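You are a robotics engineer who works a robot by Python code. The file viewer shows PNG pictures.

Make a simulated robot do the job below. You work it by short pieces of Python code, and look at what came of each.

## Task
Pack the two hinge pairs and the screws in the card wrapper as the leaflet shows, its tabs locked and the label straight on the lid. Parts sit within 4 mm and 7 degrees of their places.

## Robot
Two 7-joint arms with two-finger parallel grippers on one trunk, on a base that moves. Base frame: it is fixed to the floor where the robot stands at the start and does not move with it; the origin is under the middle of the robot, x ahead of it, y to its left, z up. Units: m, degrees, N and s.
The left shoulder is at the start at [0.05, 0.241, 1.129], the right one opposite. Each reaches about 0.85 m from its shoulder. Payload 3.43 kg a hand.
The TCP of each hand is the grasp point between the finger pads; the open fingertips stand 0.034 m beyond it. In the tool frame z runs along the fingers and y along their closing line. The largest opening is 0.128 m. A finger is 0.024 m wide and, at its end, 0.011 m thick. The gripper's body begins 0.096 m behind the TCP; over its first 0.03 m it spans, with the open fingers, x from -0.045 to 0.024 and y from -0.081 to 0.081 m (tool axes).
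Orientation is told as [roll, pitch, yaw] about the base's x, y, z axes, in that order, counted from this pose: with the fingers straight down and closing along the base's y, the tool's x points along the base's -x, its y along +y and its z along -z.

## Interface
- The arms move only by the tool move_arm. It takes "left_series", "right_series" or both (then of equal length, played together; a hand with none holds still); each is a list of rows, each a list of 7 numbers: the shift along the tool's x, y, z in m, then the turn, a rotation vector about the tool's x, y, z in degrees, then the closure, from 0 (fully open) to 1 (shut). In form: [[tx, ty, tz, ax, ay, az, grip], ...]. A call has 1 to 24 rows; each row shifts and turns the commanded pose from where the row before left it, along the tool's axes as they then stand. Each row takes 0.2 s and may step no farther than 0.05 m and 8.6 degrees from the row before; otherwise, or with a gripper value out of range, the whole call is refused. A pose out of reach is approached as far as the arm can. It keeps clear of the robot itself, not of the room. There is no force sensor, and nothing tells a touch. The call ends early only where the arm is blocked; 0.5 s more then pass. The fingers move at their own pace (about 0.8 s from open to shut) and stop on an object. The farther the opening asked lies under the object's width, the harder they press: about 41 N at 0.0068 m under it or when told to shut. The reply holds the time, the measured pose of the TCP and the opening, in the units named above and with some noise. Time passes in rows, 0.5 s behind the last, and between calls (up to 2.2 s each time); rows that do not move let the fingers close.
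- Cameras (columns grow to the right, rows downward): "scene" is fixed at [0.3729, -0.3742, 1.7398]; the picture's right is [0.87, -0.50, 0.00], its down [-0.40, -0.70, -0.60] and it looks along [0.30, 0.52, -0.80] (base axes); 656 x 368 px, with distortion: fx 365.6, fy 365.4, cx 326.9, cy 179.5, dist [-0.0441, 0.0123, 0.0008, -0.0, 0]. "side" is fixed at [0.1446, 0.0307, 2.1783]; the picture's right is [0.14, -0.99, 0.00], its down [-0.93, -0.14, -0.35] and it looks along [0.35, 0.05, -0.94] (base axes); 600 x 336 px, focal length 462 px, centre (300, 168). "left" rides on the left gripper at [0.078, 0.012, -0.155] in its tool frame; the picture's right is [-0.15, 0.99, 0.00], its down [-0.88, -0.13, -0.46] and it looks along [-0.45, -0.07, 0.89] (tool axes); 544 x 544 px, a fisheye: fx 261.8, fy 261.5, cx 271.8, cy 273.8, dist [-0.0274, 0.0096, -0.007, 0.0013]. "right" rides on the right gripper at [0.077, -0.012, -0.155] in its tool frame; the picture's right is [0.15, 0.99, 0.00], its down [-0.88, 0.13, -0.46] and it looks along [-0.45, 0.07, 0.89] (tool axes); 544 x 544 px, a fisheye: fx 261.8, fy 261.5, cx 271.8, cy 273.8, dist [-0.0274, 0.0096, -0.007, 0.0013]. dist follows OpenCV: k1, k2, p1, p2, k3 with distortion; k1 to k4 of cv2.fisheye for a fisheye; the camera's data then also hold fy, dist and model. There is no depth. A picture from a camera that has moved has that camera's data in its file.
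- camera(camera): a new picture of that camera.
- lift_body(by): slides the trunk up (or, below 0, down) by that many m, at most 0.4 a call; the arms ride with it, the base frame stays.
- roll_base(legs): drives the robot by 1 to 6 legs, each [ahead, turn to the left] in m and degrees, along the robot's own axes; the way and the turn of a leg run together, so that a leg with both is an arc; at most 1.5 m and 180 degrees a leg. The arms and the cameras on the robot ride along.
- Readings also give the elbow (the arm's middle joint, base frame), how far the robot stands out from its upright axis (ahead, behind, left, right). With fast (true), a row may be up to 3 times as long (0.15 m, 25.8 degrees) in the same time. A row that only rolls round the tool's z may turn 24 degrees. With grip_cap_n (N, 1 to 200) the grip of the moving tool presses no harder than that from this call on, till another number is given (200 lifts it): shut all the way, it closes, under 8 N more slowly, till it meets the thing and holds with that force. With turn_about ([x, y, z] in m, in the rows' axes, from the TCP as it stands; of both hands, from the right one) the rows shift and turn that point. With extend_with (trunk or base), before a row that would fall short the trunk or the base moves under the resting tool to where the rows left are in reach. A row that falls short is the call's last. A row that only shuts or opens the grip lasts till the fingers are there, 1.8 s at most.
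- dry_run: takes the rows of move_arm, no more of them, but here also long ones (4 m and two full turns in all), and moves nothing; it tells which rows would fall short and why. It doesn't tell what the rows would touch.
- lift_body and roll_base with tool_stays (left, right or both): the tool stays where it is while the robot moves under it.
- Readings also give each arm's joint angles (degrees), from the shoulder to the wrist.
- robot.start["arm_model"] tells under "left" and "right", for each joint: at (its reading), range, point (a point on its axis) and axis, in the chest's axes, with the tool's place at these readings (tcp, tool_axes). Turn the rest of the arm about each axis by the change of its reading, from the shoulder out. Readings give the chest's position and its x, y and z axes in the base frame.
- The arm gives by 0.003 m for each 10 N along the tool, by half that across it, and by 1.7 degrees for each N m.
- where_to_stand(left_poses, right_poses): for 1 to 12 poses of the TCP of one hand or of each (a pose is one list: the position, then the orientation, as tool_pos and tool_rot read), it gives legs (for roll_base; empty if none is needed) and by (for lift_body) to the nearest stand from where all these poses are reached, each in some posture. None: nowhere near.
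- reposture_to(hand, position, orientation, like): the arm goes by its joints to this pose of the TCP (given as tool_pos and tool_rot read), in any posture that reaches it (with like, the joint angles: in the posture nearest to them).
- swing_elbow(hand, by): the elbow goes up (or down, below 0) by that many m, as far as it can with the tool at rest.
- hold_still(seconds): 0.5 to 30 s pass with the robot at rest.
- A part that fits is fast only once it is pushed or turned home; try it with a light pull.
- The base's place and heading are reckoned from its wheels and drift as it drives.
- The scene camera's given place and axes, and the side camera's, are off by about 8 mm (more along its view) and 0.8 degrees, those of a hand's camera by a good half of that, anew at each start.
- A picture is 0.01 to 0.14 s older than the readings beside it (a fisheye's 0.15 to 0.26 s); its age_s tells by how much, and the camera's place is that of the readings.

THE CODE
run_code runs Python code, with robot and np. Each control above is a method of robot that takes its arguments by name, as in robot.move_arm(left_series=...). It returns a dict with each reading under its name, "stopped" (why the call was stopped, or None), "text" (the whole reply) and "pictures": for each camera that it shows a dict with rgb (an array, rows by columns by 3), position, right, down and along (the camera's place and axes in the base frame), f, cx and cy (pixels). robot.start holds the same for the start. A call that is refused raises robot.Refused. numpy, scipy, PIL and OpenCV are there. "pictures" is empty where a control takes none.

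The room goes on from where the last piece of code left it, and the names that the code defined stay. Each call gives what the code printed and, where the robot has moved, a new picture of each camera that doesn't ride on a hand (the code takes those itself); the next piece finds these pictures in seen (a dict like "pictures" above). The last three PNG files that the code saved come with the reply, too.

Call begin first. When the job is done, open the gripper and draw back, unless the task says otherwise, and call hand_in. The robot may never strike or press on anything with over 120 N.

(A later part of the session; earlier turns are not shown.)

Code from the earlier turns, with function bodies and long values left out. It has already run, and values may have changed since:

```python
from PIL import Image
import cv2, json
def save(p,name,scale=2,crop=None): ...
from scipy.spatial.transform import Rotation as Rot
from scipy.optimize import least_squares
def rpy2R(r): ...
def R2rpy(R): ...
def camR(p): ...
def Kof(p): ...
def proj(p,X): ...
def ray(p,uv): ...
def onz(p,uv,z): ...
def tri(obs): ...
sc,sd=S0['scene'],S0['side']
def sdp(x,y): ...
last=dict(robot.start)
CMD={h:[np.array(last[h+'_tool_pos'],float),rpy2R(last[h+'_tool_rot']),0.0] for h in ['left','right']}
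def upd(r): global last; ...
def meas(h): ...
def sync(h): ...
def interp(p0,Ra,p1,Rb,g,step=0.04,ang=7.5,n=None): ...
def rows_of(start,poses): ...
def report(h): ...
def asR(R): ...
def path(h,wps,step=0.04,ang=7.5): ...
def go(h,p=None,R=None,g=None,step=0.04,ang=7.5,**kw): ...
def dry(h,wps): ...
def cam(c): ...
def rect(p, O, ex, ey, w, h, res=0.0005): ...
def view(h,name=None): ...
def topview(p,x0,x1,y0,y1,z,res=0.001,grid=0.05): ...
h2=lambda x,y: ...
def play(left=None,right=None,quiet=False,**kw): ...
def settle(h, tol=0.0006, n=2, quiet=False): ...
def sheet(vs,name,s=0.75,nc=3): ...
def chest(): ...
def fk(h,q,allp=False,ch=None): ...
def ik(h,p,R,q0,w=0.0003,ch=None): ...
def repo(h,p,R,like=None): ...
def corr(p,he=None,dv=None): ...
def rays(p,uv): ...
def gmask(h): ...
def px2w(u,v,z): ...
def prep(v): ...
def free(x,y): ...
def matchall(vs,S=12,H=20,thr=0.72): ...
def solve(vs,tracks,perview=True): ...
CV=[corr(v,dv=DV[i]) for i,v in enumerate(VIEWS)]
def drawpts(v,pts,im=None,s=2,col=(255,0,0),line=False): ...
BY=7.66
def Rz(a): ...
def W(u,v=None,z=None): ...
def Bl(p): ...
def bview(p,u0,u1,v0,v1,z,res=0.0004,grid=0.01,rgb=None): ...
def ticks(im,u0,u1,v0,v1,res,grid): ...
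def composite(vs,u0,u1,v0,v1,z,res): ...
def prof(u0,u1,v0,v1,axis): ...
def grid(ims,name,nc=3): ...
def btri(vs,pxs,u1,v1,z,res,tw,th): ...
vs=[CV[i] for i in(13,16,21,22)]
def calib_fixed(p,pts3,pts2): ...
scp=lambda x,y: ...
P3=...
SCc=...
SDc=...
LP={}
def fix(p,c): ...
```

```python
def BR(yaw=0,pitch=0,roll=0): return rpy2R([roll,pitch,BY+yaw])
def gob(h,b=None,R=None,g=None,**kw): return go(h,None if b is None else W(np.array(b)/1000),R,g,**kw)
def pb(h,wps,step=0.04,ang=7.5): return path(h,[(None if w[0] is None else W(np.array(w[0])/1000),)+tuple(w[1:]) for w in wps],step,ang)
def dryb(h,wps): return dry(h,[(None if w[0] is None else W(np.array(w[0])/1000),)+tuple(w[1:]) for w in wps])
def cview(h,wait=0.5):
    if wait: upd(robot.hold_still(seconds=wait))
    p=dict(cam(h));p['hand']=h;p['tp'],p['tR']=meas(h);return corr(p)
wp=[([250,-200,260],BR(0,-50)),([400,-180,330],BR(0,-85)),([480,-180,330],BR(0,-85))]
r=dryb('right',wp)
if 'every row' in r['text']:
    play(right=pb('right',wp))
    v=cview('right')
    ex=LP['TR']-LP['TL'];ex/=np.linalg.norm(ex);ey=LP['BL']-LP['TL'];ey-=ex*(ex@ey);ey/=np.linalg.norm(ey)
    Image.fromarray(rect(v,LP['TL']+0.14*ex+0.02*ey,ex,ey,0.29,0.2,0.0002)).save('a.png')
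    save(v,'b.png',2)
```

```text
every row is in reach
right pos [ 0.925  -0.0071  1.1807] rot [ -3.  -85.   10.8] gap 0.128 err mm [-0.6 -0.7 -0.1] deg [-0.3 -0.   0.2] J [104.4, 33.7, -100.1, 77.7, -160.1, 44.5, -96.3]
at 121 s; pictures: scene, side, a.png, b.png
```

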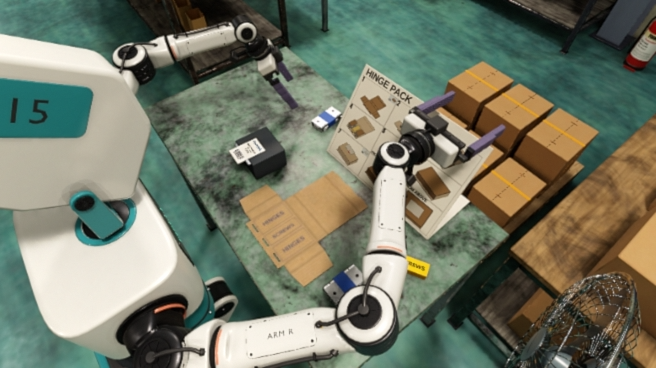

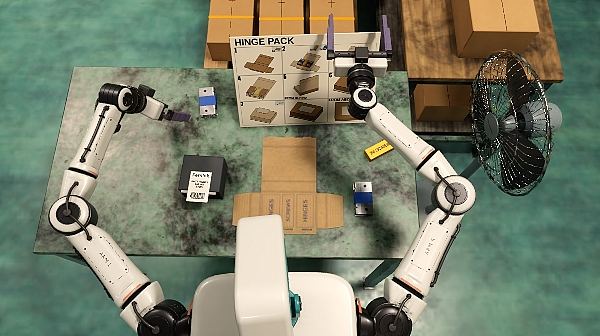

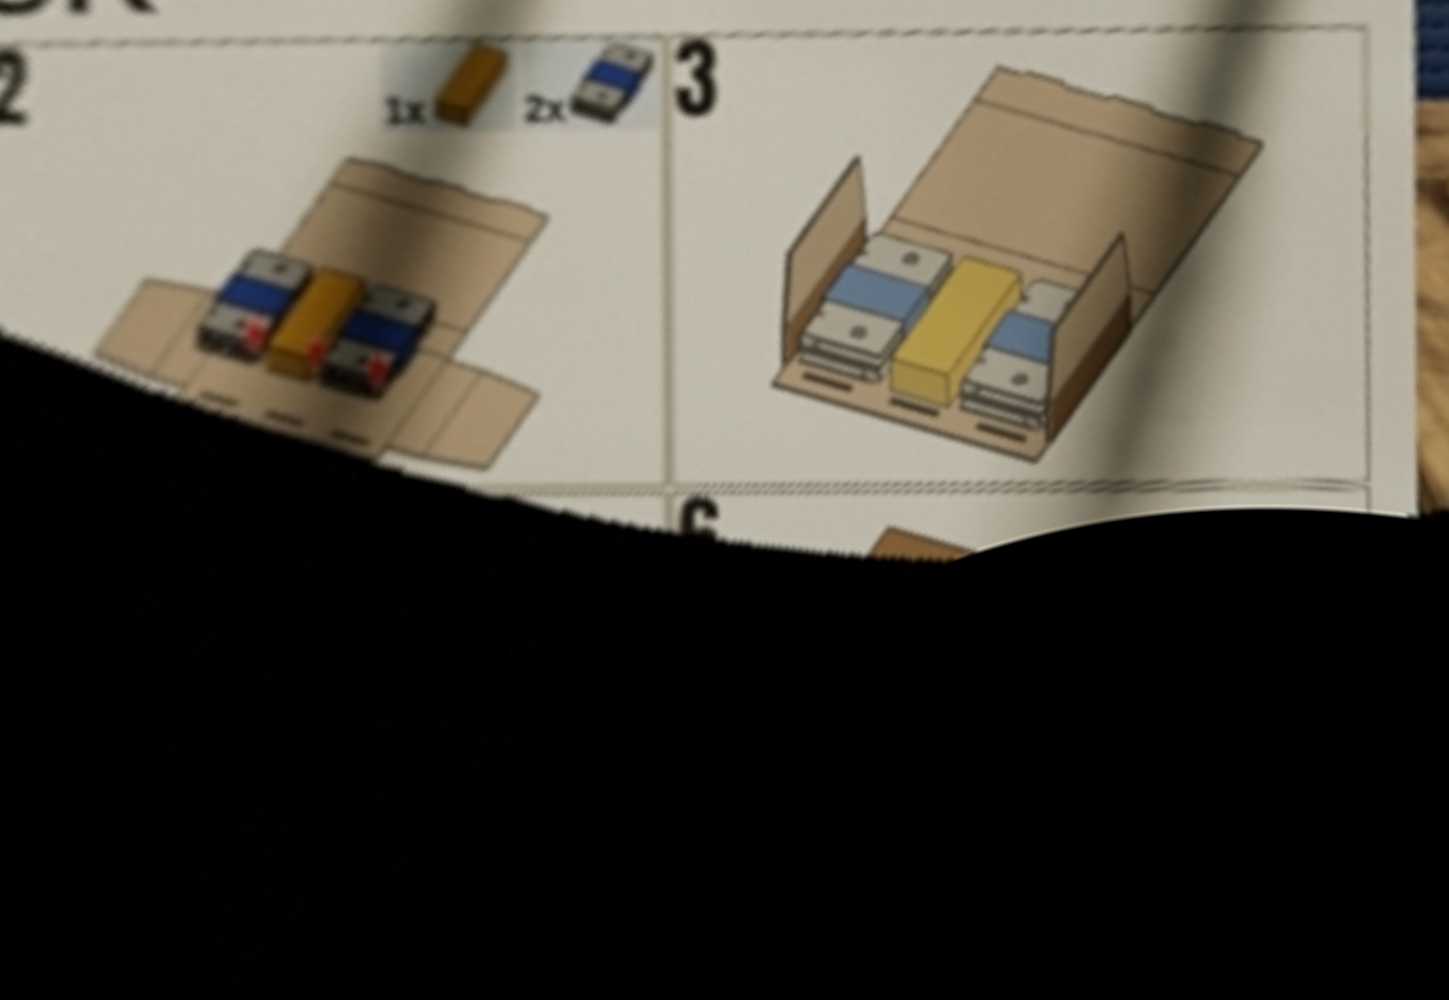

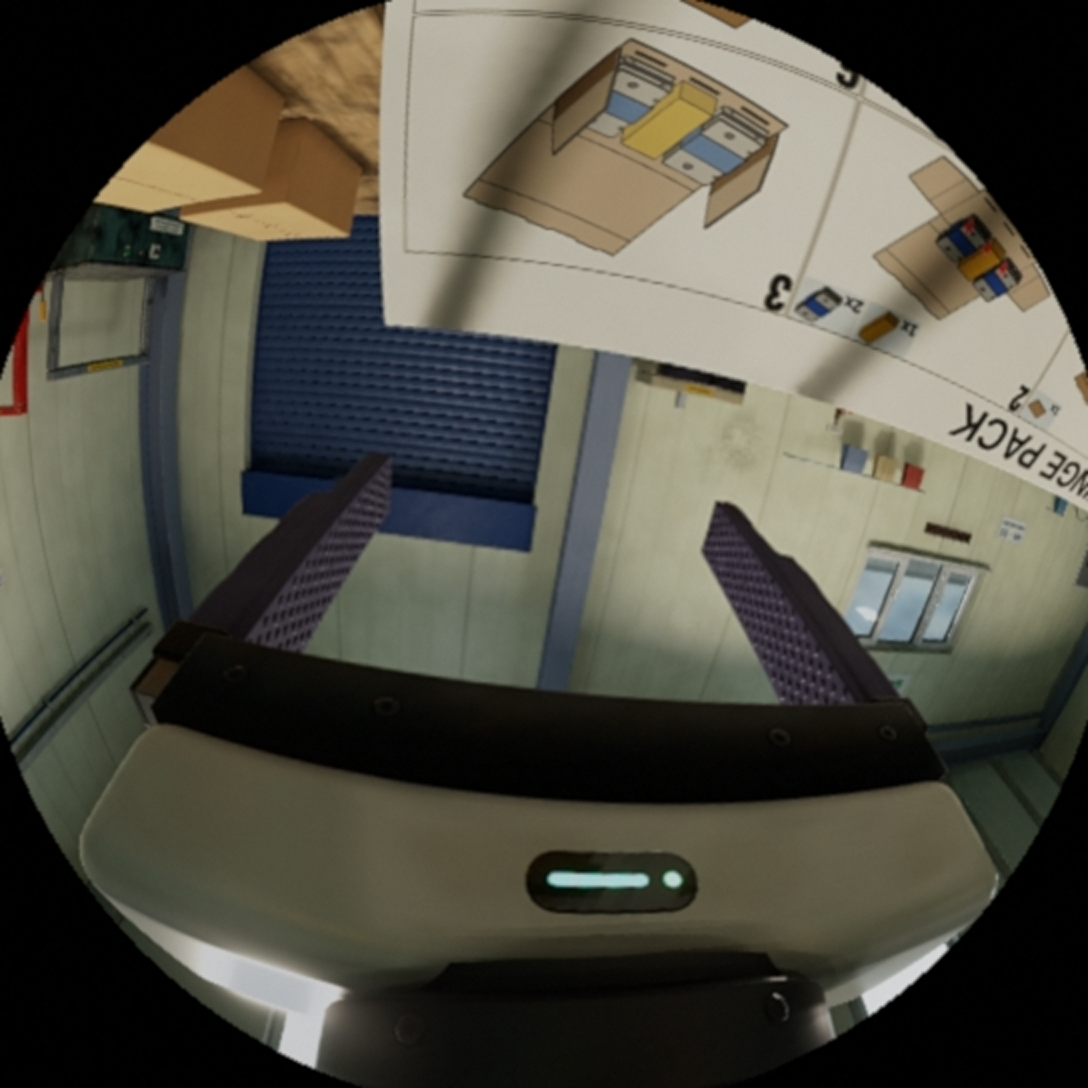

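```python
play(right=pb('right',[([400,-180,330],BR(0,-85)),([250,-200,260],BR(0,-50)),([200,-160,150],BR(0,0))]))
def mb(h): return Bl(meas(h)[0])*1000
def cb(h): return Bl(CMD[h][0])*1000
def fine(h,b,R=None,tol=0.6,n=8,gain=0.7,mask=(1,1,1),verbose=False):
    b=np.array(b,float);R=CMD[h][1] if R is None else R
    for i in range(n+1):
        e=(b-mb(h))*mask;er=Rot.from_matrix(R@meas(h)[1].T).as_rotvec()
        if verbose: print(i,np.round(e,1),np.round(np.degrees(er),2),np.round(cb(h)-b,1))
        if np.abs(e).max()<tol or i==n: break
        play(**{h:[(CMD[h][0]+Rz(BY)@e*gain/1000,R,CMD[h][2])]*2},quiet=True)
    print(h,'at',np.round(mb(h),1),'cmd',np.round(cb(h),1),'rot err',np.round(np.degrees(er),1),'iters',i)
gob('right',[200,-160,60],step=0.02)
fine('right',[200,-160,60],verbose=True)
```

```text
right pos [ 0.646  -0.0257  1.    ] rot [ 0.1 -0.2  7.6] gap 0.128 err mm [ 0.6 -1.8 -0.8] deg [ 0.1 -0.2 -0.1] J [110.4, 36.1, -100.1, 88.3, -73.7, 92.4, -127.3]
right pos [ 0.6465 -0.0236  0.9106] rot [ 0.1 -0.1  7.6] gap 0.128 err mm [ 1.1  0.3 -0.2] deg [ 0.1 -0.1 -0.1] J [102.3, 36.7, -104.4, 91.5, -80.3, 82.8, -125.5]
0 [-1.1 -0.2  0.2] [-0.11  0.09  0.06] [0. 0. 0.]
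1 [-1.1  0.  -0.3] [-0.13  0.18  0.06] [-0.8 -0.1  0.1]
2 [ 1.7  1.6 -0.1] [-0.13  0.18  0.06] [-1.5 -0.1 -0.1]
3 [-1.  -1.3 -0.6] [-0.13  0.18  0.06] [-0.3  1.  -0.2]
4 [ 1.1 -0.2 -0. ] [-0.13  0.18  0.06] [-1.1  0.1 -0.6]
5 [ 1.1 -0.2 -0.1] [-0.13  0.18  0.06] [-0.3 -0.  -0.6]
6 [-0.4 -0.4 -0.3] [-0.13  0.18  0.06] [ 0.5 -0.1 -0.7]
right at [ 200.4 -159.6   60.3] cmd [ 200.5 -160.1   59.3] rot err [-0.1  0.2  0.1] iters 6
at 129 s; pictures: scene, side
```

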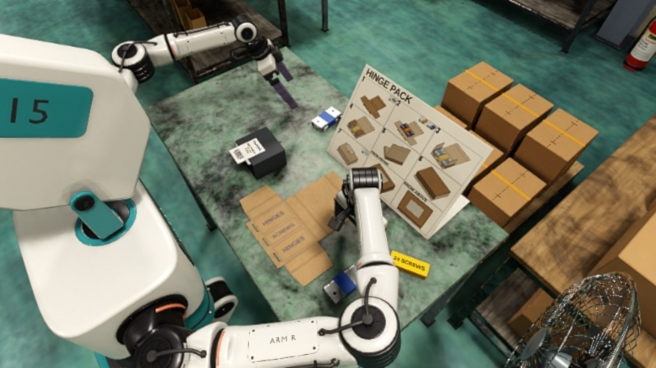

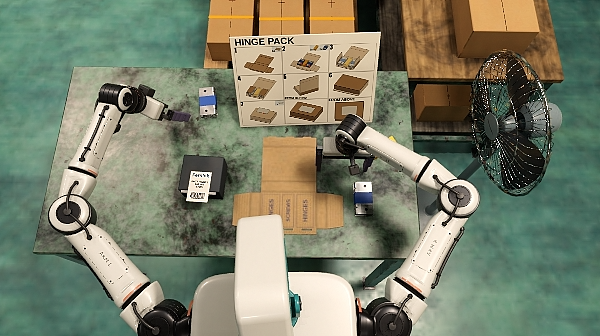

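```python
def G(mm): return float(np.clip(1-mm/128.,0,1))
gob('right',[200,-165,40],g=G(70),step=0.006)
for z in np.arange(38,30.4,-0.75):
    gob('right',[200,-165,z],quiet=True);print(z,np.round(mb('right'),1),last['right_tool_rot'],last['right_finger_gap'])
    if mb('right')[2]-z>2.2: break
v=cview('right',0);save(v,'a.png',2)
gob('right',[200,-165,90],step=0.02)
```

```text
right pos [ 0.6453 -0.03    0.8909] rot [ 0.1 -0.2  7.6] gap 0.0697 err mm [-0.8 -1.1  0.1] deg [ 0.1 -0.2 -0.1] J [100.4, 37.7, -105.1, 92.2, -82.0, 80.9, -125.7]
38.0 [ 199.  -166.7   38. ] [0.1, -0.2, 7.6] 0.0697
37.25 [ 200.4 -165.8   37.4] [0.1, -0.2, 7.6] 0.0697
36.5 [ 199.6 -165.4   36.5] [0.1, -0.2, 7.6] 0.0697
35.75 [ 199.6 -165.4   36.5] [0.1, -0.2, 7.6] 0.0697
35.0 [ 199.3 -164.9   34.7] [0.1, -0.2, 7.6] 0.0697
34.25 [ 199.3 -164.9   34.6] [0.1, -0.2, 7.6] 0.0697
33.5 [ 199.1 -164.4   33.6] [0.1, -0.2, 7.6] 0.0697
32.75 [ 199.1 -164.3   33.5] [0.1, -0.2, 7.6] 0.0697
32.0 [ 199.2 -164.3   33.4] [0.0, -0.2, 7.6] 0.0694
31.25 [ 199.3 -164.3   33.4] [0.0, -0.1, 7.5] 0.0693
30.5 [ 199.3 -164.3   33.4] [0.0, -0.2, 7.5] 0.0694
right pos [ 0.6449 -0.0298  0.9404] rot [ 0.1 -0.3  7.6] gap 0.0699 err mm [-1.2 -0.9 -0.4] deg [ 0.1 -0.3 -0.1] J [104.4, 37.9, -102.0, 91.8, -78.8, 86.5, -126.1]
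at 135 s; pictures: scene, side, a.png
```

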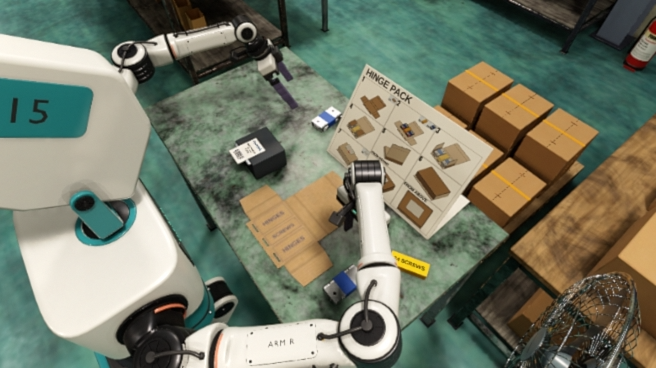

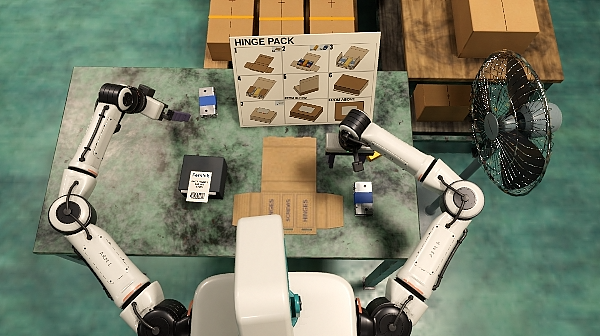

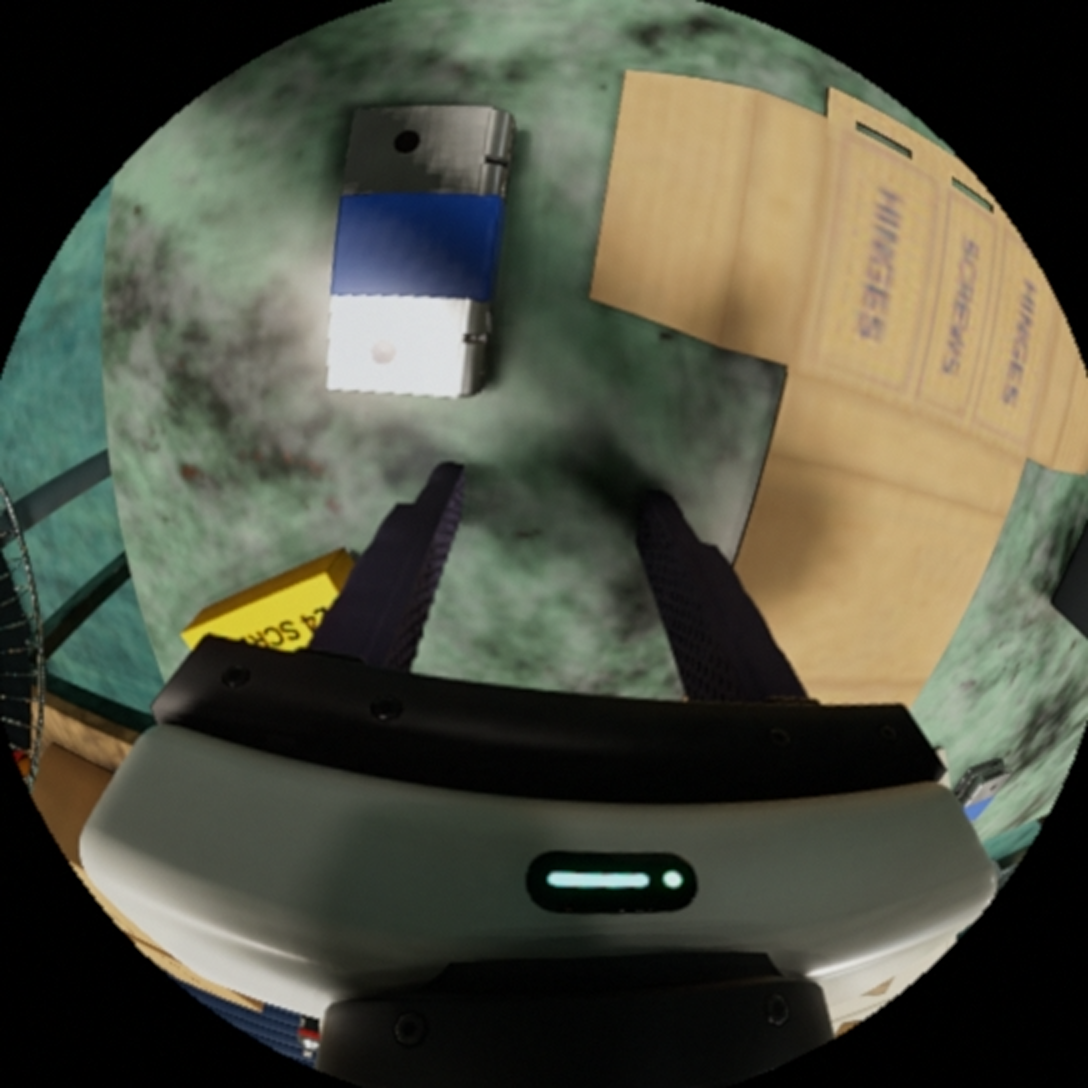

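```python
gob('right',[108,-223.5,90],BR(1.3),g=G(72))
gob('right',[108,-223.5,66],step=0.012,quiet=True)
v=cview('right');
gob('right',[108,-223.5,37.5],step=0.006,quiet=True)
fine('right',[108,-223.5,37.5],tol=0.8)
go('right',g=1.0,grip_cap_n=35);go('right')
print(np.round(mb('right'),1))
gob('right',[108,-223.5,85],step=0.012)
v2=cview('right');sheet([v,v2],'a.png',1.3,2)
```

```text
right pos [ 0.5603 -0.0984  0.9393] rot [0. 0. 9.] gap 0.0722 err mm [-2.4  0.7 -1.5] deg [-0. -0.  0.] J [108.2, 56.6, -103.1, 116.1, -80.1, 87.6, -121.7]
right at [ 107.8 -223.3   37.2] cmd [ 107.8 -223.8   38.5] rot err [ 0.  0. -0.] iters 1
right pos [ 0.5625 -0.0991  0.8881] rot [-0.1  0.   9. ] gap 0.052 err mm [-0.1  0.3 -1.2] deg [-0.1 -0.   0. ] J [103.4, 56.3, -107.2, 116.2, -85.9, 81.4, -121.3]
right pos [ 0.5625 -0.0991  0.8881] rot [-0.1  0.   9. ] gap 0.052 err mm [-0.1  0.3 -1.2] deg [-0.1 -0.   0. ] J [103.4, 56.3, -107.2, 116.2, -85.9, 81.4, -121.3]
[ 107.8 -223.5   37.3]
right pos [ 0.5632 -0.0999  0.9355] rot [0.  0.1 8.9] gap 0.052 err mm [ 0.5 -0.8 -0.3] deg [-0.   0.1 -0.1] J [107.7, 56.6, -103.3, 115.8, -80.6, 87.2, -122.1]
at 143 s; pictures: scene, side, a.png
```

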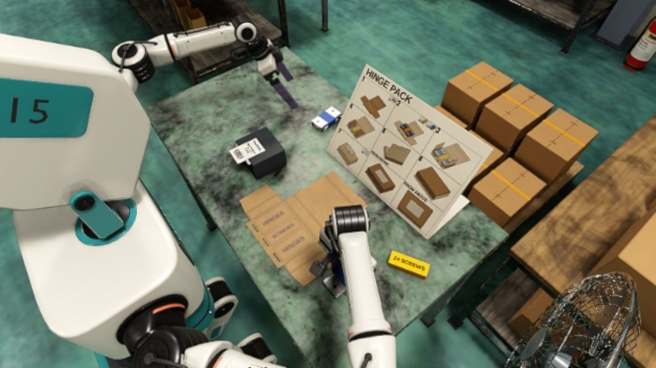

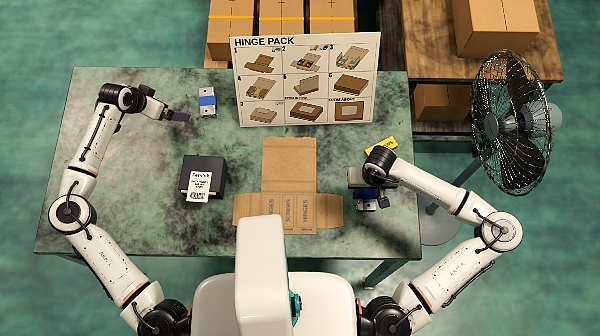

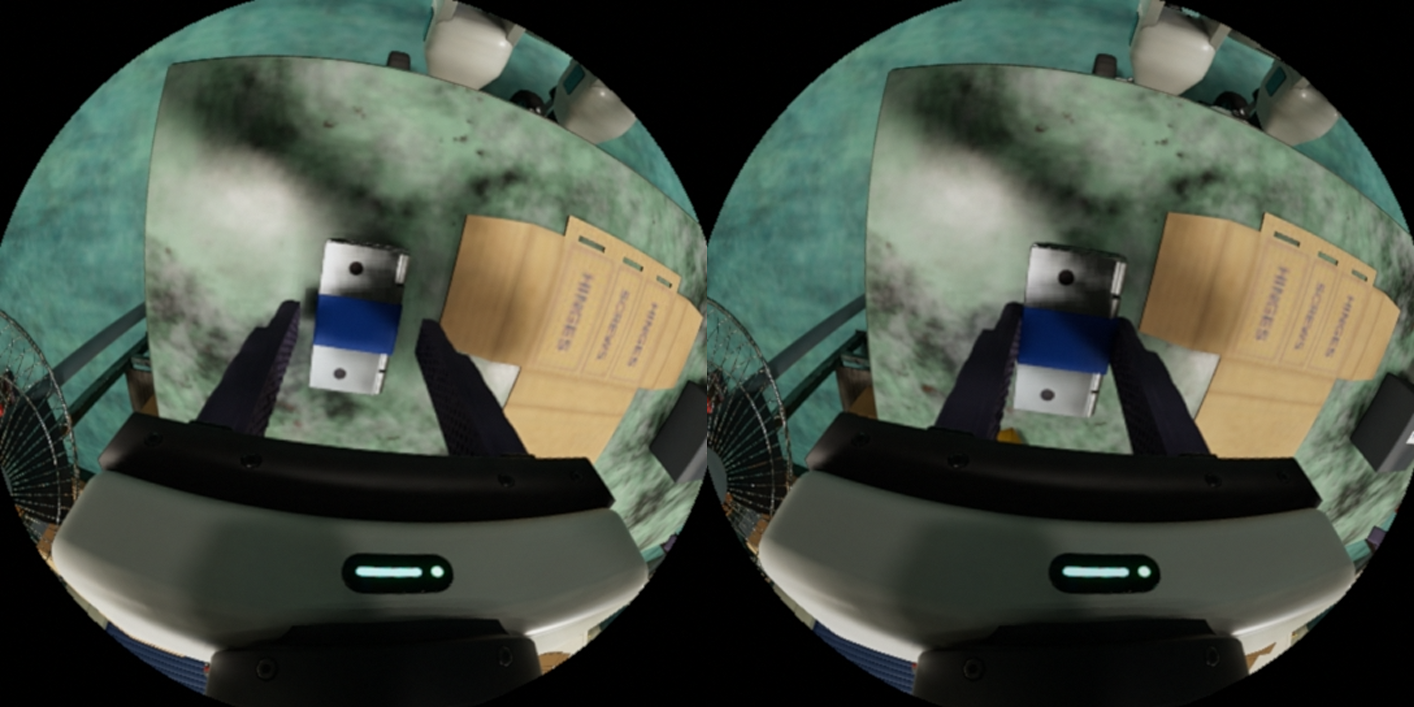

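```python
gob('right',[71.6,-50.4,70],BR(0),step=0.02)
gob('right',[71.6,-50.4,44],step=0.006,quiet=True)
fine('right',[71.6,-50.4,44])
v=cview('right',0)
def brect(im,u0,u1,v0,v1,res,c,size,yaw=0,col=(0,255,0)):
    a=np.radians(yaw);M=np.array([[np.cos(a),-np.sin(a)],[np.sin(a),np.cos(a)]])
    P=np.array([[1,1],[1,-1],[-1,-1],[-1,1]])*np.array(size)/2@M.T+c
    px=np.c_[(v1-P[:,1]/1000)/res,(u1-P[:,0]/1000)/res]
    cv2.polylines(im,[np.round(px*16).astype(np.int32)],True,col,1,cv2.LINE_AA,4);return im
def placeview(v,z,res=0.00025,box=(-0.01,0.14,-0.1,0.1)):
    im=bview(v,*box,z/1000,res)
    for c,s in(((71.6,50.4),(100,51)),((71.6,-50.4),(100,51)),((71.6,0),(100,35)),((64.75,0),(129.5,166.6))): brect(im,*box,res,c,s)
    return im
grid([placeview(v,mb('right')[2]-37.3+24),placeview(v,1.5)],'a.png',1)
```

```text
right pos [0.5053 0.0668 0.9188] rot [ 0.  -0.3  7.9] gap 0.052 err mm [ 1.7 -0.8 -2. ] deg [ 0.  -0.3  0.2] J [105.7, 27.1, -101.7, 113.8, -79.0, 80.5, -94.4]
right at [ 71.3 -50.6  44. ] cmd [ 72.8 -50.8  44.5] rot err [-0.1  0.3 -0.2] iters 3
at 149 s; pictures: scene, side, a.png
```

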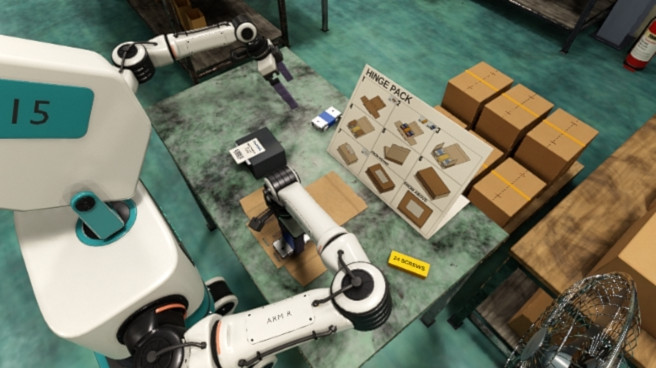

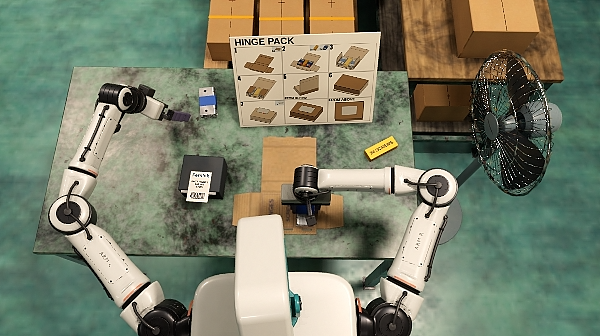

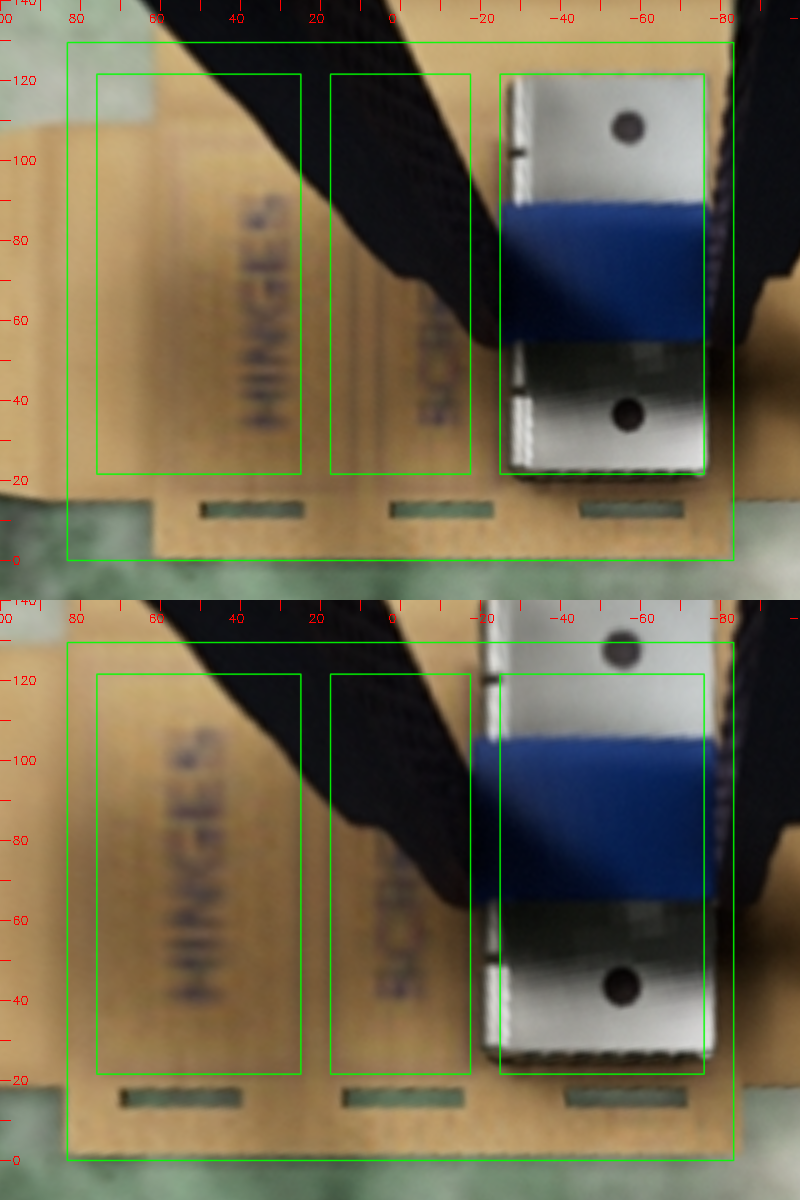

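```python
def lower(h,zmin,dz=0.8,lag=1.3,verbose=True):
    b=cb(h);off=b[2]-mb(h)[2]
    while b[2]-off>zmin:
        b[2]-=dz;gob(h,b,quiet=True);m=mb(h)
        if verbose: print(np.round(b,1),np.round(m,1))
        if m[2]-(b[2]-off)>lag: return True
    return False
lower('right',37)
b=cb('right');b[2]=mb('right')[2];gob('right',b,quiet=True)
go('right',g=G(68));
gob('right',[b[0],b[1],100],step=0.012)
v=cview('right')
grid([placeview(v,25.5),placeview(v,1.5)],'a.png',1)
```

```text
[ 72.8 -50.8  43.7] [ 72.7 -51.3  44.9]
right pos [0.5049 0.0679 0.8959] rot [ 0.2 -0.2  7.5] gap 0.0677 err mm [0.1 0.5 0.2] deg [ 0.2 -0.2 -0.2] J [103.1, 26.6, -103.5, 113.8, -82.4, 78.4, -93.3]
right pos [0.5041 0.0666 0.9494] rot [ 0.1 -0.2  7.5] gap 0.0677 err mm [-0.7 -0.8 -1.4] deg [ 0.1 -0.2 -0.2] J [108.6, 27.3, -99.2, 112.8, -75.1, 83.3, -95.1]
at 152 s; pictures: scene, side, a.png
```

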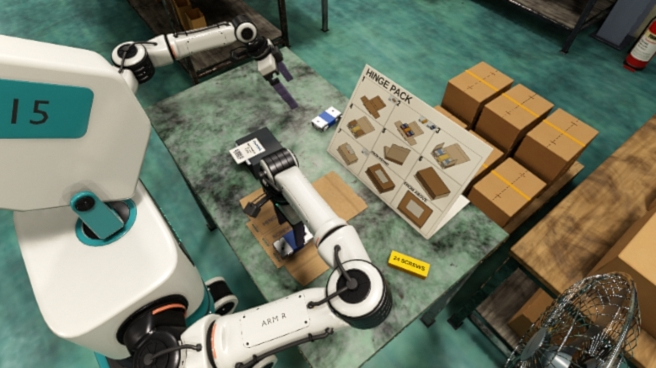

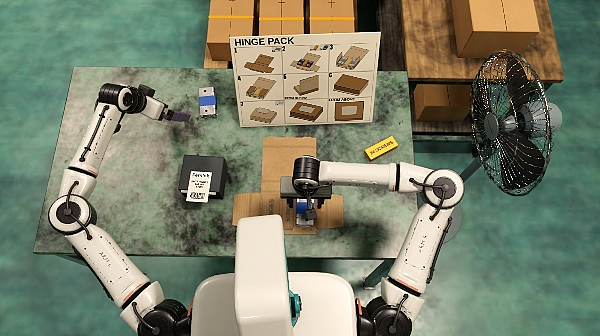

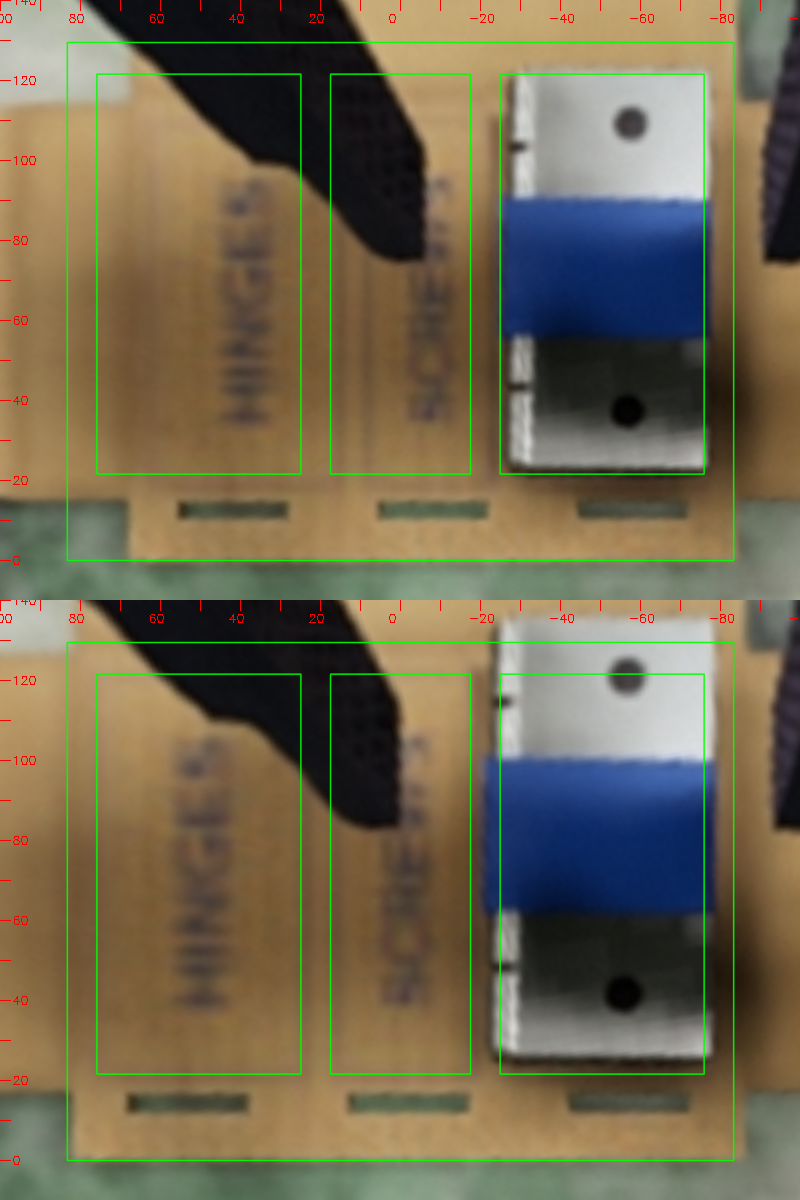

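```python
def lower(h,zexp,dz=0.8,lag=1.8,verbose=True,over=3.5):
    # go down till the measured height stays behind the aim, only counted near the expected height
    b=cb(h)
    while b[2]>zexp-over:
        b[2]-=dz;gob(h,b,quiet=True);m=mb(h)
        if verbose: print(np.round(b,1),np.round(m,1))
        if m[2]-b[2]>lag and m[2]<zexp+1.5: return True
    return False
gob('right',[120,-260,150],BR(0),g=0)
def tcp_for(c,R,d):  # TCP (mm, blank frame) so that the point d mm along the fingers is at c
    return np.array(c,float)-d*(Rz(BY).T@R[:,2])
for tilt in(20,25,30):
    Rg=BR(7.9,-tilt);cz=12.5
    t=tcp_for([425.8,265,cz],Rg,24);print(tilt,t,'lowest',t[2]-34*np.cos(np.radians(tilt))-12*np.sin(np.radians(tilt)))
    Rp=BR(-180,-tilt);tp=tcp_for([71.6,50.4,cz+2],Rp,24)
    dryb('left',[(t+[-20,0,70],Rg),(t,Rg),(t+[-20,0,110],Rg),([250,120,160],BR(-40,-tilt)),([120,60,120],BR(-110,-tilt)),(tp+[0,0,50],Rp),(tp,Rp)])
```

```text
right pos [ 0.5819 -0.1353  0.9975] rot [0.2 0.  7.6] gap 0.1279 err mm [ 2.4 -1.6 -3.3] deg [ 0.2  0.  -0.1] J [113.3, 59.5, -99.6, 109.0, -75.3, 96.1, -129.2]
20 [417.6694 263.8718  35.0526] lowest -1.0011679277671135
every row is in reach
25 [415.7534 263.6059  34.2514] lowest -1.6344970112548953
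every row is in reach
30 [413.9139 263.3507  33.2846] lowest -2.160254037844388
every row is in reach
at 154 s; pictures: scene, side
```

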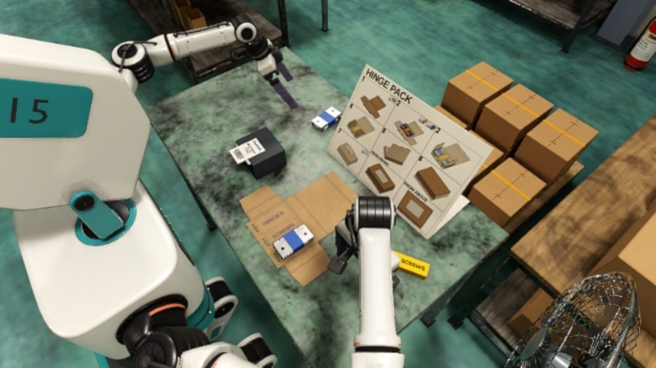

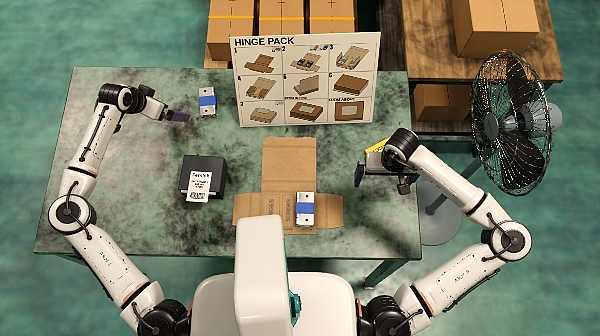

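```python
Rg=BR(7.9,-20);tL=tcp_for([425.8,265,14.3],Rg,25.9);print(tL)
play(left=pb('left',[(tL+[-25,0,70],Rg,G(74))]))
gob('left',tL+[-10,-1.4,28],step=0.012)
v=cview('left')
im=bview(v,0.35,0.50,0.19,0.34,0.0235,0.00025);brect(im,0.35,0.50,0.19,0.34,0.00025,(425.8,265),(100,52),7.9)
Image.fromarray(im).save('a.png');save(v,'b.png',1.5)
```

```text
[417.0257 263.7825  38.638 ]
left pos [0.7796 0.4215 0.9621] rot [  0.  -20.2  16. ] gap 0.0745 err mm [ 0.3 -0.2  2.7] deg [ 0.1 -0.2  0.4] J [104.0, 20.0, -112.5, 47.1, 100.8, -69.4, 33.1]
left pos [0.7944 0.423  0.9178] rot [  0.  -20.   15.7] gap 0.0745 err mm [0.1 0.7 0.4] deg [-0.  -0.   0.1] J [97.9, 16.6, -111.3, 39.5, 99.8, -66.4, 29.7]
at 157 s; pictures: scene, side, a.png, b.png
```

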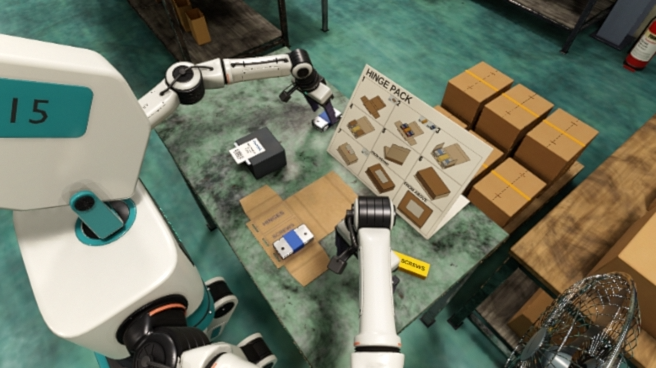

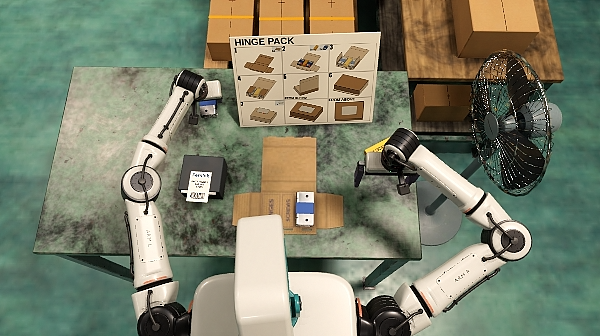

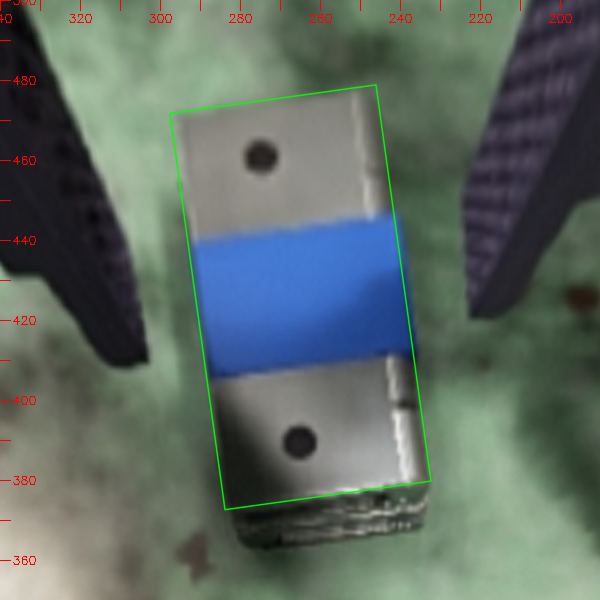

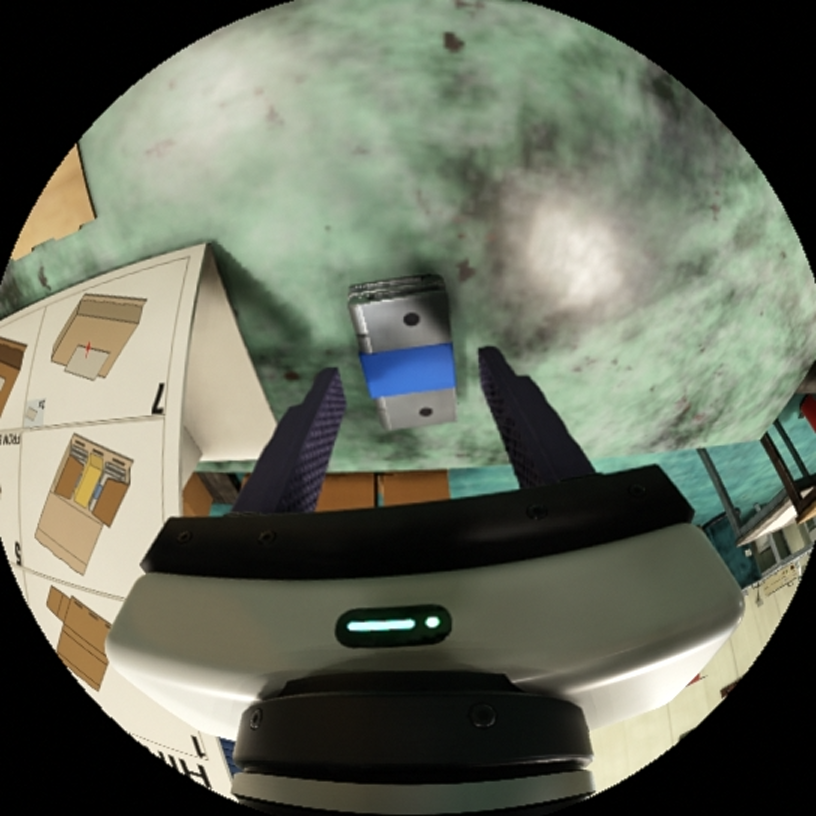

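```python
tL=tL+[0,-0.5,0]
gob('left',tL,step=0.006,quiet=True);fine('left',tL,tol=0.9)
go('left',g=1.0,grip_cap_n=40);go('left');gL=mb('left');print(gL)
gob('left',tL+[-10,0,40],step=0.01)
if 0.048<last['left_finger_gap']<0.055:
    Rp=BR(-180,-20);tp=tcp_for([71.6,50.4,14.3+2.2],Rp,25.9);print(tp)
    play(left=pb('left',[(tL+[-40,0,110],Rg),([250,120,160],BR(-40,-20)),([120,60,120],BR(-110,-20)),(tp+[0,0,50],Rp)],step=0.025,ang=6))
    gob('left',tp+[0,0,5],step=0.008,quiet=True);fine('left',tp+[0,0,5],tol=0.7)
    v=cview('left',0)
    grid([placeview(v,mb('left')[2]-gL[2]+23.5),placeview(v,1.5)],'a.png',1)
```

```text
left at [416.7 263.3  39.5] cmd [417.1 262.6  36.7] rot err [ 0.1  0.  -0. ] iters 2
left pos [0.8038 0.4242 0.8902] rot [  0.  -20.   15.6] gap 0.0516 err mm [-0.5  0.4  2.7] deg [-0.  0.  0.] J [93.6, 13.4, -110.1, 32.4, 99.5, -64.6, 26.3]
left pos [0.8039 0.4242 0.8902] rot [  0.  -20.   15.7] gap 0.0516 err mm [-0.4  0.4  2.7] deg [-0.  -0.   0.1] J [93.6, 13.4, -110.1, 32.4, 99.4, -64.6, 26.4]
[416.7746 262.9931  39.4079]
left pos [0.7938 0.4234 0.9319] rot [ -0.1 -19.9  15.6] gap 0.0516 err mm [-0.4  0.2  2.5] deg [-0.1  0.1  0. ] J [100.2, 16.1, -113.5, 39.1, 102.7, -67.4, 28.8]
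[80.4583 50.4    40.838 ]
left pos [0.4985 0.1678 0.9443] rot [   0.   -20.2 -172.3] gap 0.0516 err mm [-0.4 -0.9  2.7] deg [-0.   0.2  0. ] J [96.6, 15.5, -92.0, 86.9, 115.4, -96.9, -108.9]
left at [79.7 49.5 46.6] cmd [79.8 51.8 43.3] rot err [-0.   0.  -0.1] iters 8
at 177 s; pictures: scene, side, a.png
```

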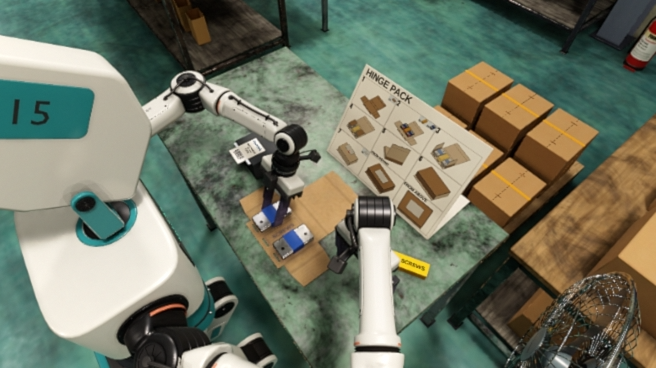

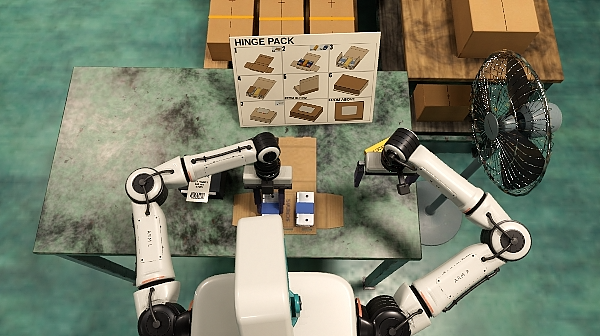

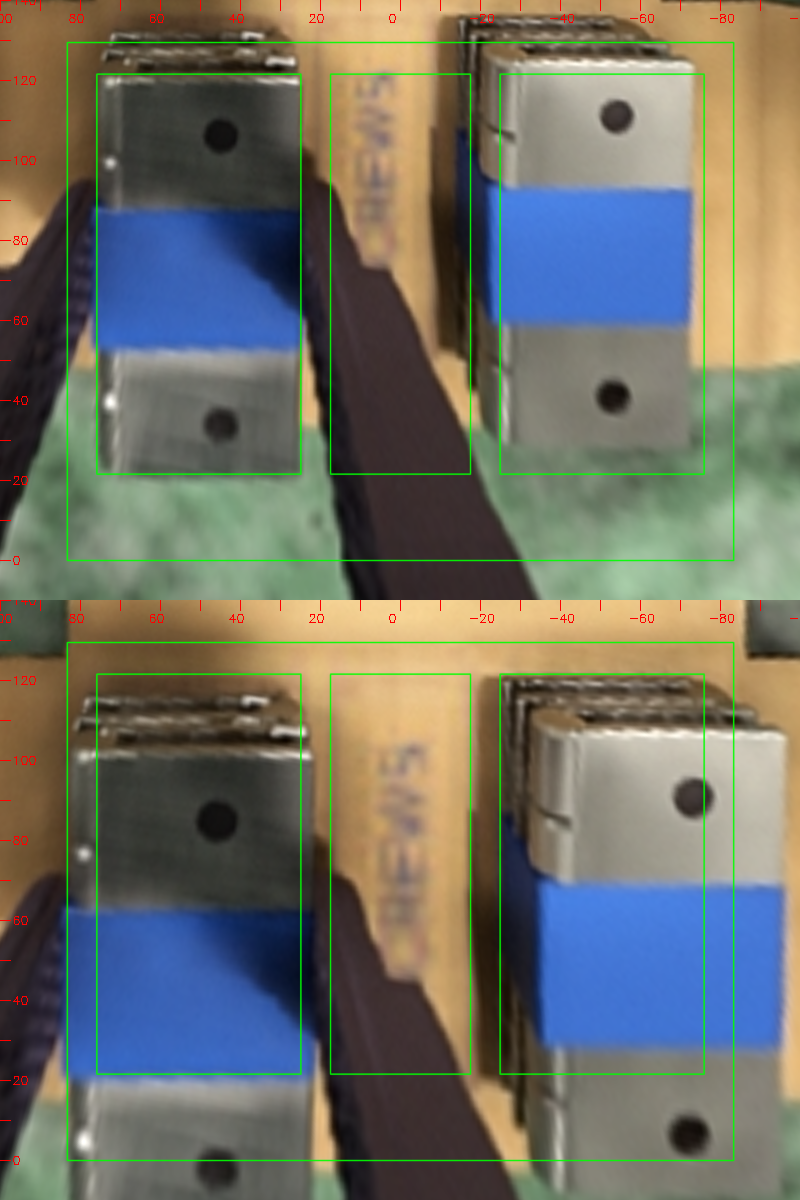

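```python
CMD['left'][0]=CMD['left'][0]+[0,0,0.0026]   # my record of the left aim sat 2.6 mm under the readings
from scipy.ndimage import map_coordinates
def sample(v,X):
    uv=proj(v,X.reshape(-1,3));a=np.stack([map_coordinates(v['rgb'][...,c].astype(float),[uv[:,1],uv[:,0]],order=1) for c in range(3)],-1)
    if 'hand' in v: a[np.hypot(uv[:,0]-272,uv[:,1]-274)>266]=0
    return a.reshape(X.shape[:-1]+(3,))
OUT=np.array([(0,-83.3),(17,-83.3),(17,-114),(25,-163.5),(119,-163.5),(127,-114),(127,-83.3),(310,-83.3),(310,83.3),(127,83.3),(127,114),(119,163.5),(25,163.5),(17,114),(17,83.3),(0,83.3),(0,-83.3)],float)
def edges_of(poly,idx=None): return [(poly[i],poly[i+1]) for i in range(len(poly)-1) if idx is None or i in idx]
def fitblank(vs,edges=None,z=1.0,rng=6,x0=(0,0,0),verbose=True):
    if edges is None: edges=edges_of(OUT,[0,1,2,3,4,5,6,8,9,10,11,12,13,14,15])
    x=np.array(x0,float)
    for it in range(3):
        A=[];b=[];a_=np.radians(x[2]);M=np.array([[np.cos(a_),-np.sin(a_)],[np.sin(a_),np.cos(a_)]]);s=np.arange(-rng,rng+.01,0.25)
        for p0,p1 in edges:
            p0=np.array(p0,float);p1=np.array(p1,float);L=np.linalg.norm(p1-p0);t=(p1-p0)/L;n=M@np.array([t[1],-t[0]])
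            P=(p0+np.arange(4,L-3,3)[:,None]*t)@M.T+x[:2]
            Q=P[:,None]+s[None,:,None]*n;X=W(np.dstack([Q,np.full(Q.shape[:2],z)]).reshape(-1,3)/1000).reshape(Q.shape[:2]+(3,))
            for v in vs:
                c=sample(v,X);k=(c[...,0]-c[...,1])/(c[...,0]+c[...,1]+1);br=c.sum(-1)
                for j in range(len(P)):
                    i_,o_=k[j,:6].mean(),k[j,-6:].mean()
                    if i_<0.06 or i_>0.22 or o_>0.012 or br[j].min()<90 or c[j,-6:,2].mean()>1.03*c[j,-6:,1].mean(): continue
                    d=c[j,:,0]-c[j,:,1];f=(d-d[-6:].mean())/(d[:6].mean()-d[-6:].mean());w=np.where(f<0.5)[0][0]
                    if w==0: continue
                    e=s[w-1]+0.25*(f[w-1]-0.5)/(f[w-1]-f[w]);r=P[j]-x[:2]
                    A.append([n[0],n[1],np.radians(-n[0]*r[1]+n[1]*r[0]),1]);b.append(e)
        A=np.array(A);b=np.array(b)
        sol=least_squares(lambda y:np.r_[A@y-b,y[3]*2,y[:3]*0.02],np.zeros(4),loss='soft_l1',f_scale=0.4);x+=sol.x[:3]
    if verbose: print('blank du,dv,dyaw',np.round(x,2),'n',len(b),'grow',round(sol.x[3],2),'res',round(np.median(np.abs(sol.fun[:len(b)])),2))
    return x
for i in(1,2,15,17): fitblank([CV[i]])
print('now');fitblank([v])
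vr=cview('right');fitblank([vr])
```

```text
blank du,dv,dyaw [ 0.79 -0.27 -0.01] n 285 grow 0.96 res 0.37
blank du,dv,dyaw [-0.37  0.12 -0.02] n 312 grow 0.91 res 0.34
blank du,dv,dyaw [ 1.01 -0.64  0.02] n 293 grow 0.85 res 0.37
blank du,dv,dyaw [ 0.1  -0.97  0.08] n 217 grow 0.88 res 0.25
now
blank du,dv,dyaw [-2.5  -1.9   0.06] n 196 grow 1.75 res 0.38
blank du,dv,dyaw [ 0.32 -1.13 -0.15] n 244 grow 0.56 res 0.26
at 177 s; pictures: scene, side
```

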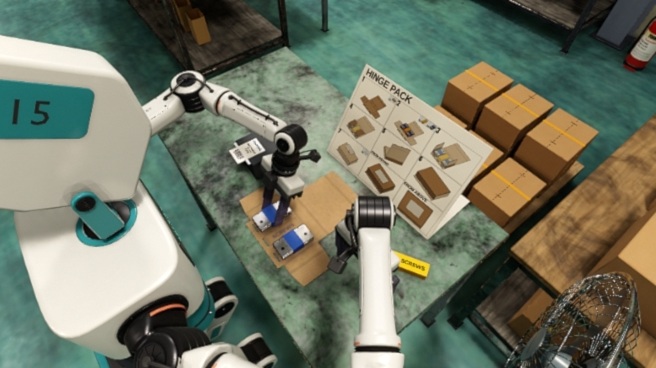

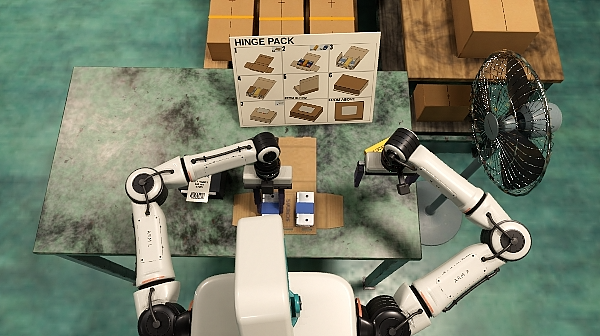

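```python
gob('left',[80,48.2,44],step=0.002,quiet=True);fine('left',[80,48.2,44],tol=0.8,n=4)
lower('left',42)
b=cb('left');b[2]=mb('left')[2]-0.3;gob('left',b,quiet=True)
go('left',g=G(68))
gob('left',b+[18,0,50],step=0.012)
gob('left',[60,10,130],BR(-180,0),g=0)
v=cview('left');fitblank([v],z=2)
grid([placeview(v,25.5),placeview(v,2)],'a.png',1)
```

```text
left at [79.5 48.1 43.5] cmd [80.  48.2 44. ] rot err [-0.   0.  -0.1] iters 0
[80.  48.2 43.2] [79.7 48.7 42.8]
[80.  48.2 42.4] [80.9 46.8 40.6]
[80.  48.2 41.6] [80.7 46.9 40.5]
[80.  48.2 40.8] [80.7 46.8 40.5]
[80.  48.2 40. ] [80.7 46.9 40.5]
[80.  48.2 39.2] [80.7 46.9 40.5]
[80.  48.2 38.4] [80.7 46.9 40.5]
left pos [0.4981 0.1656 0.8898] rot [   0.   -20.  -172.1] gap 0.0676 err mm [-0.7 -0.8 -1.2] deg [0.  0.  0.2] J [91.8, 15.0, -95.2, 87.0, 110.9, -92.3, -109.8]
left pos [0.5166 0.1673 0.9383] rot [   0.   -20.  -172.2] gap 0.0676 err mm [-0.  -1.5 -2.7] deg [ 0.  -0.   0.1] J [96.4, 13.7, -92.5, 82.0, 114.9, -97.6, -111.8]
left pos [0.4836 0.1261 0.9798] rot [   0.2    0.  -172.1] gap 0.1276 err mm [-0.4  0.2 -1. ] deg [-0.2 -0.   0.2] J [106.4, 12.7, -90.8, 103.0, 106.2, -89.0, -91.2]
blank du,dv,dyaw [ 2.21 -0.47 -0.06] n 306 grow 0.38 res 0.29
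at 186 s; pictures: scene, side, a.png
```

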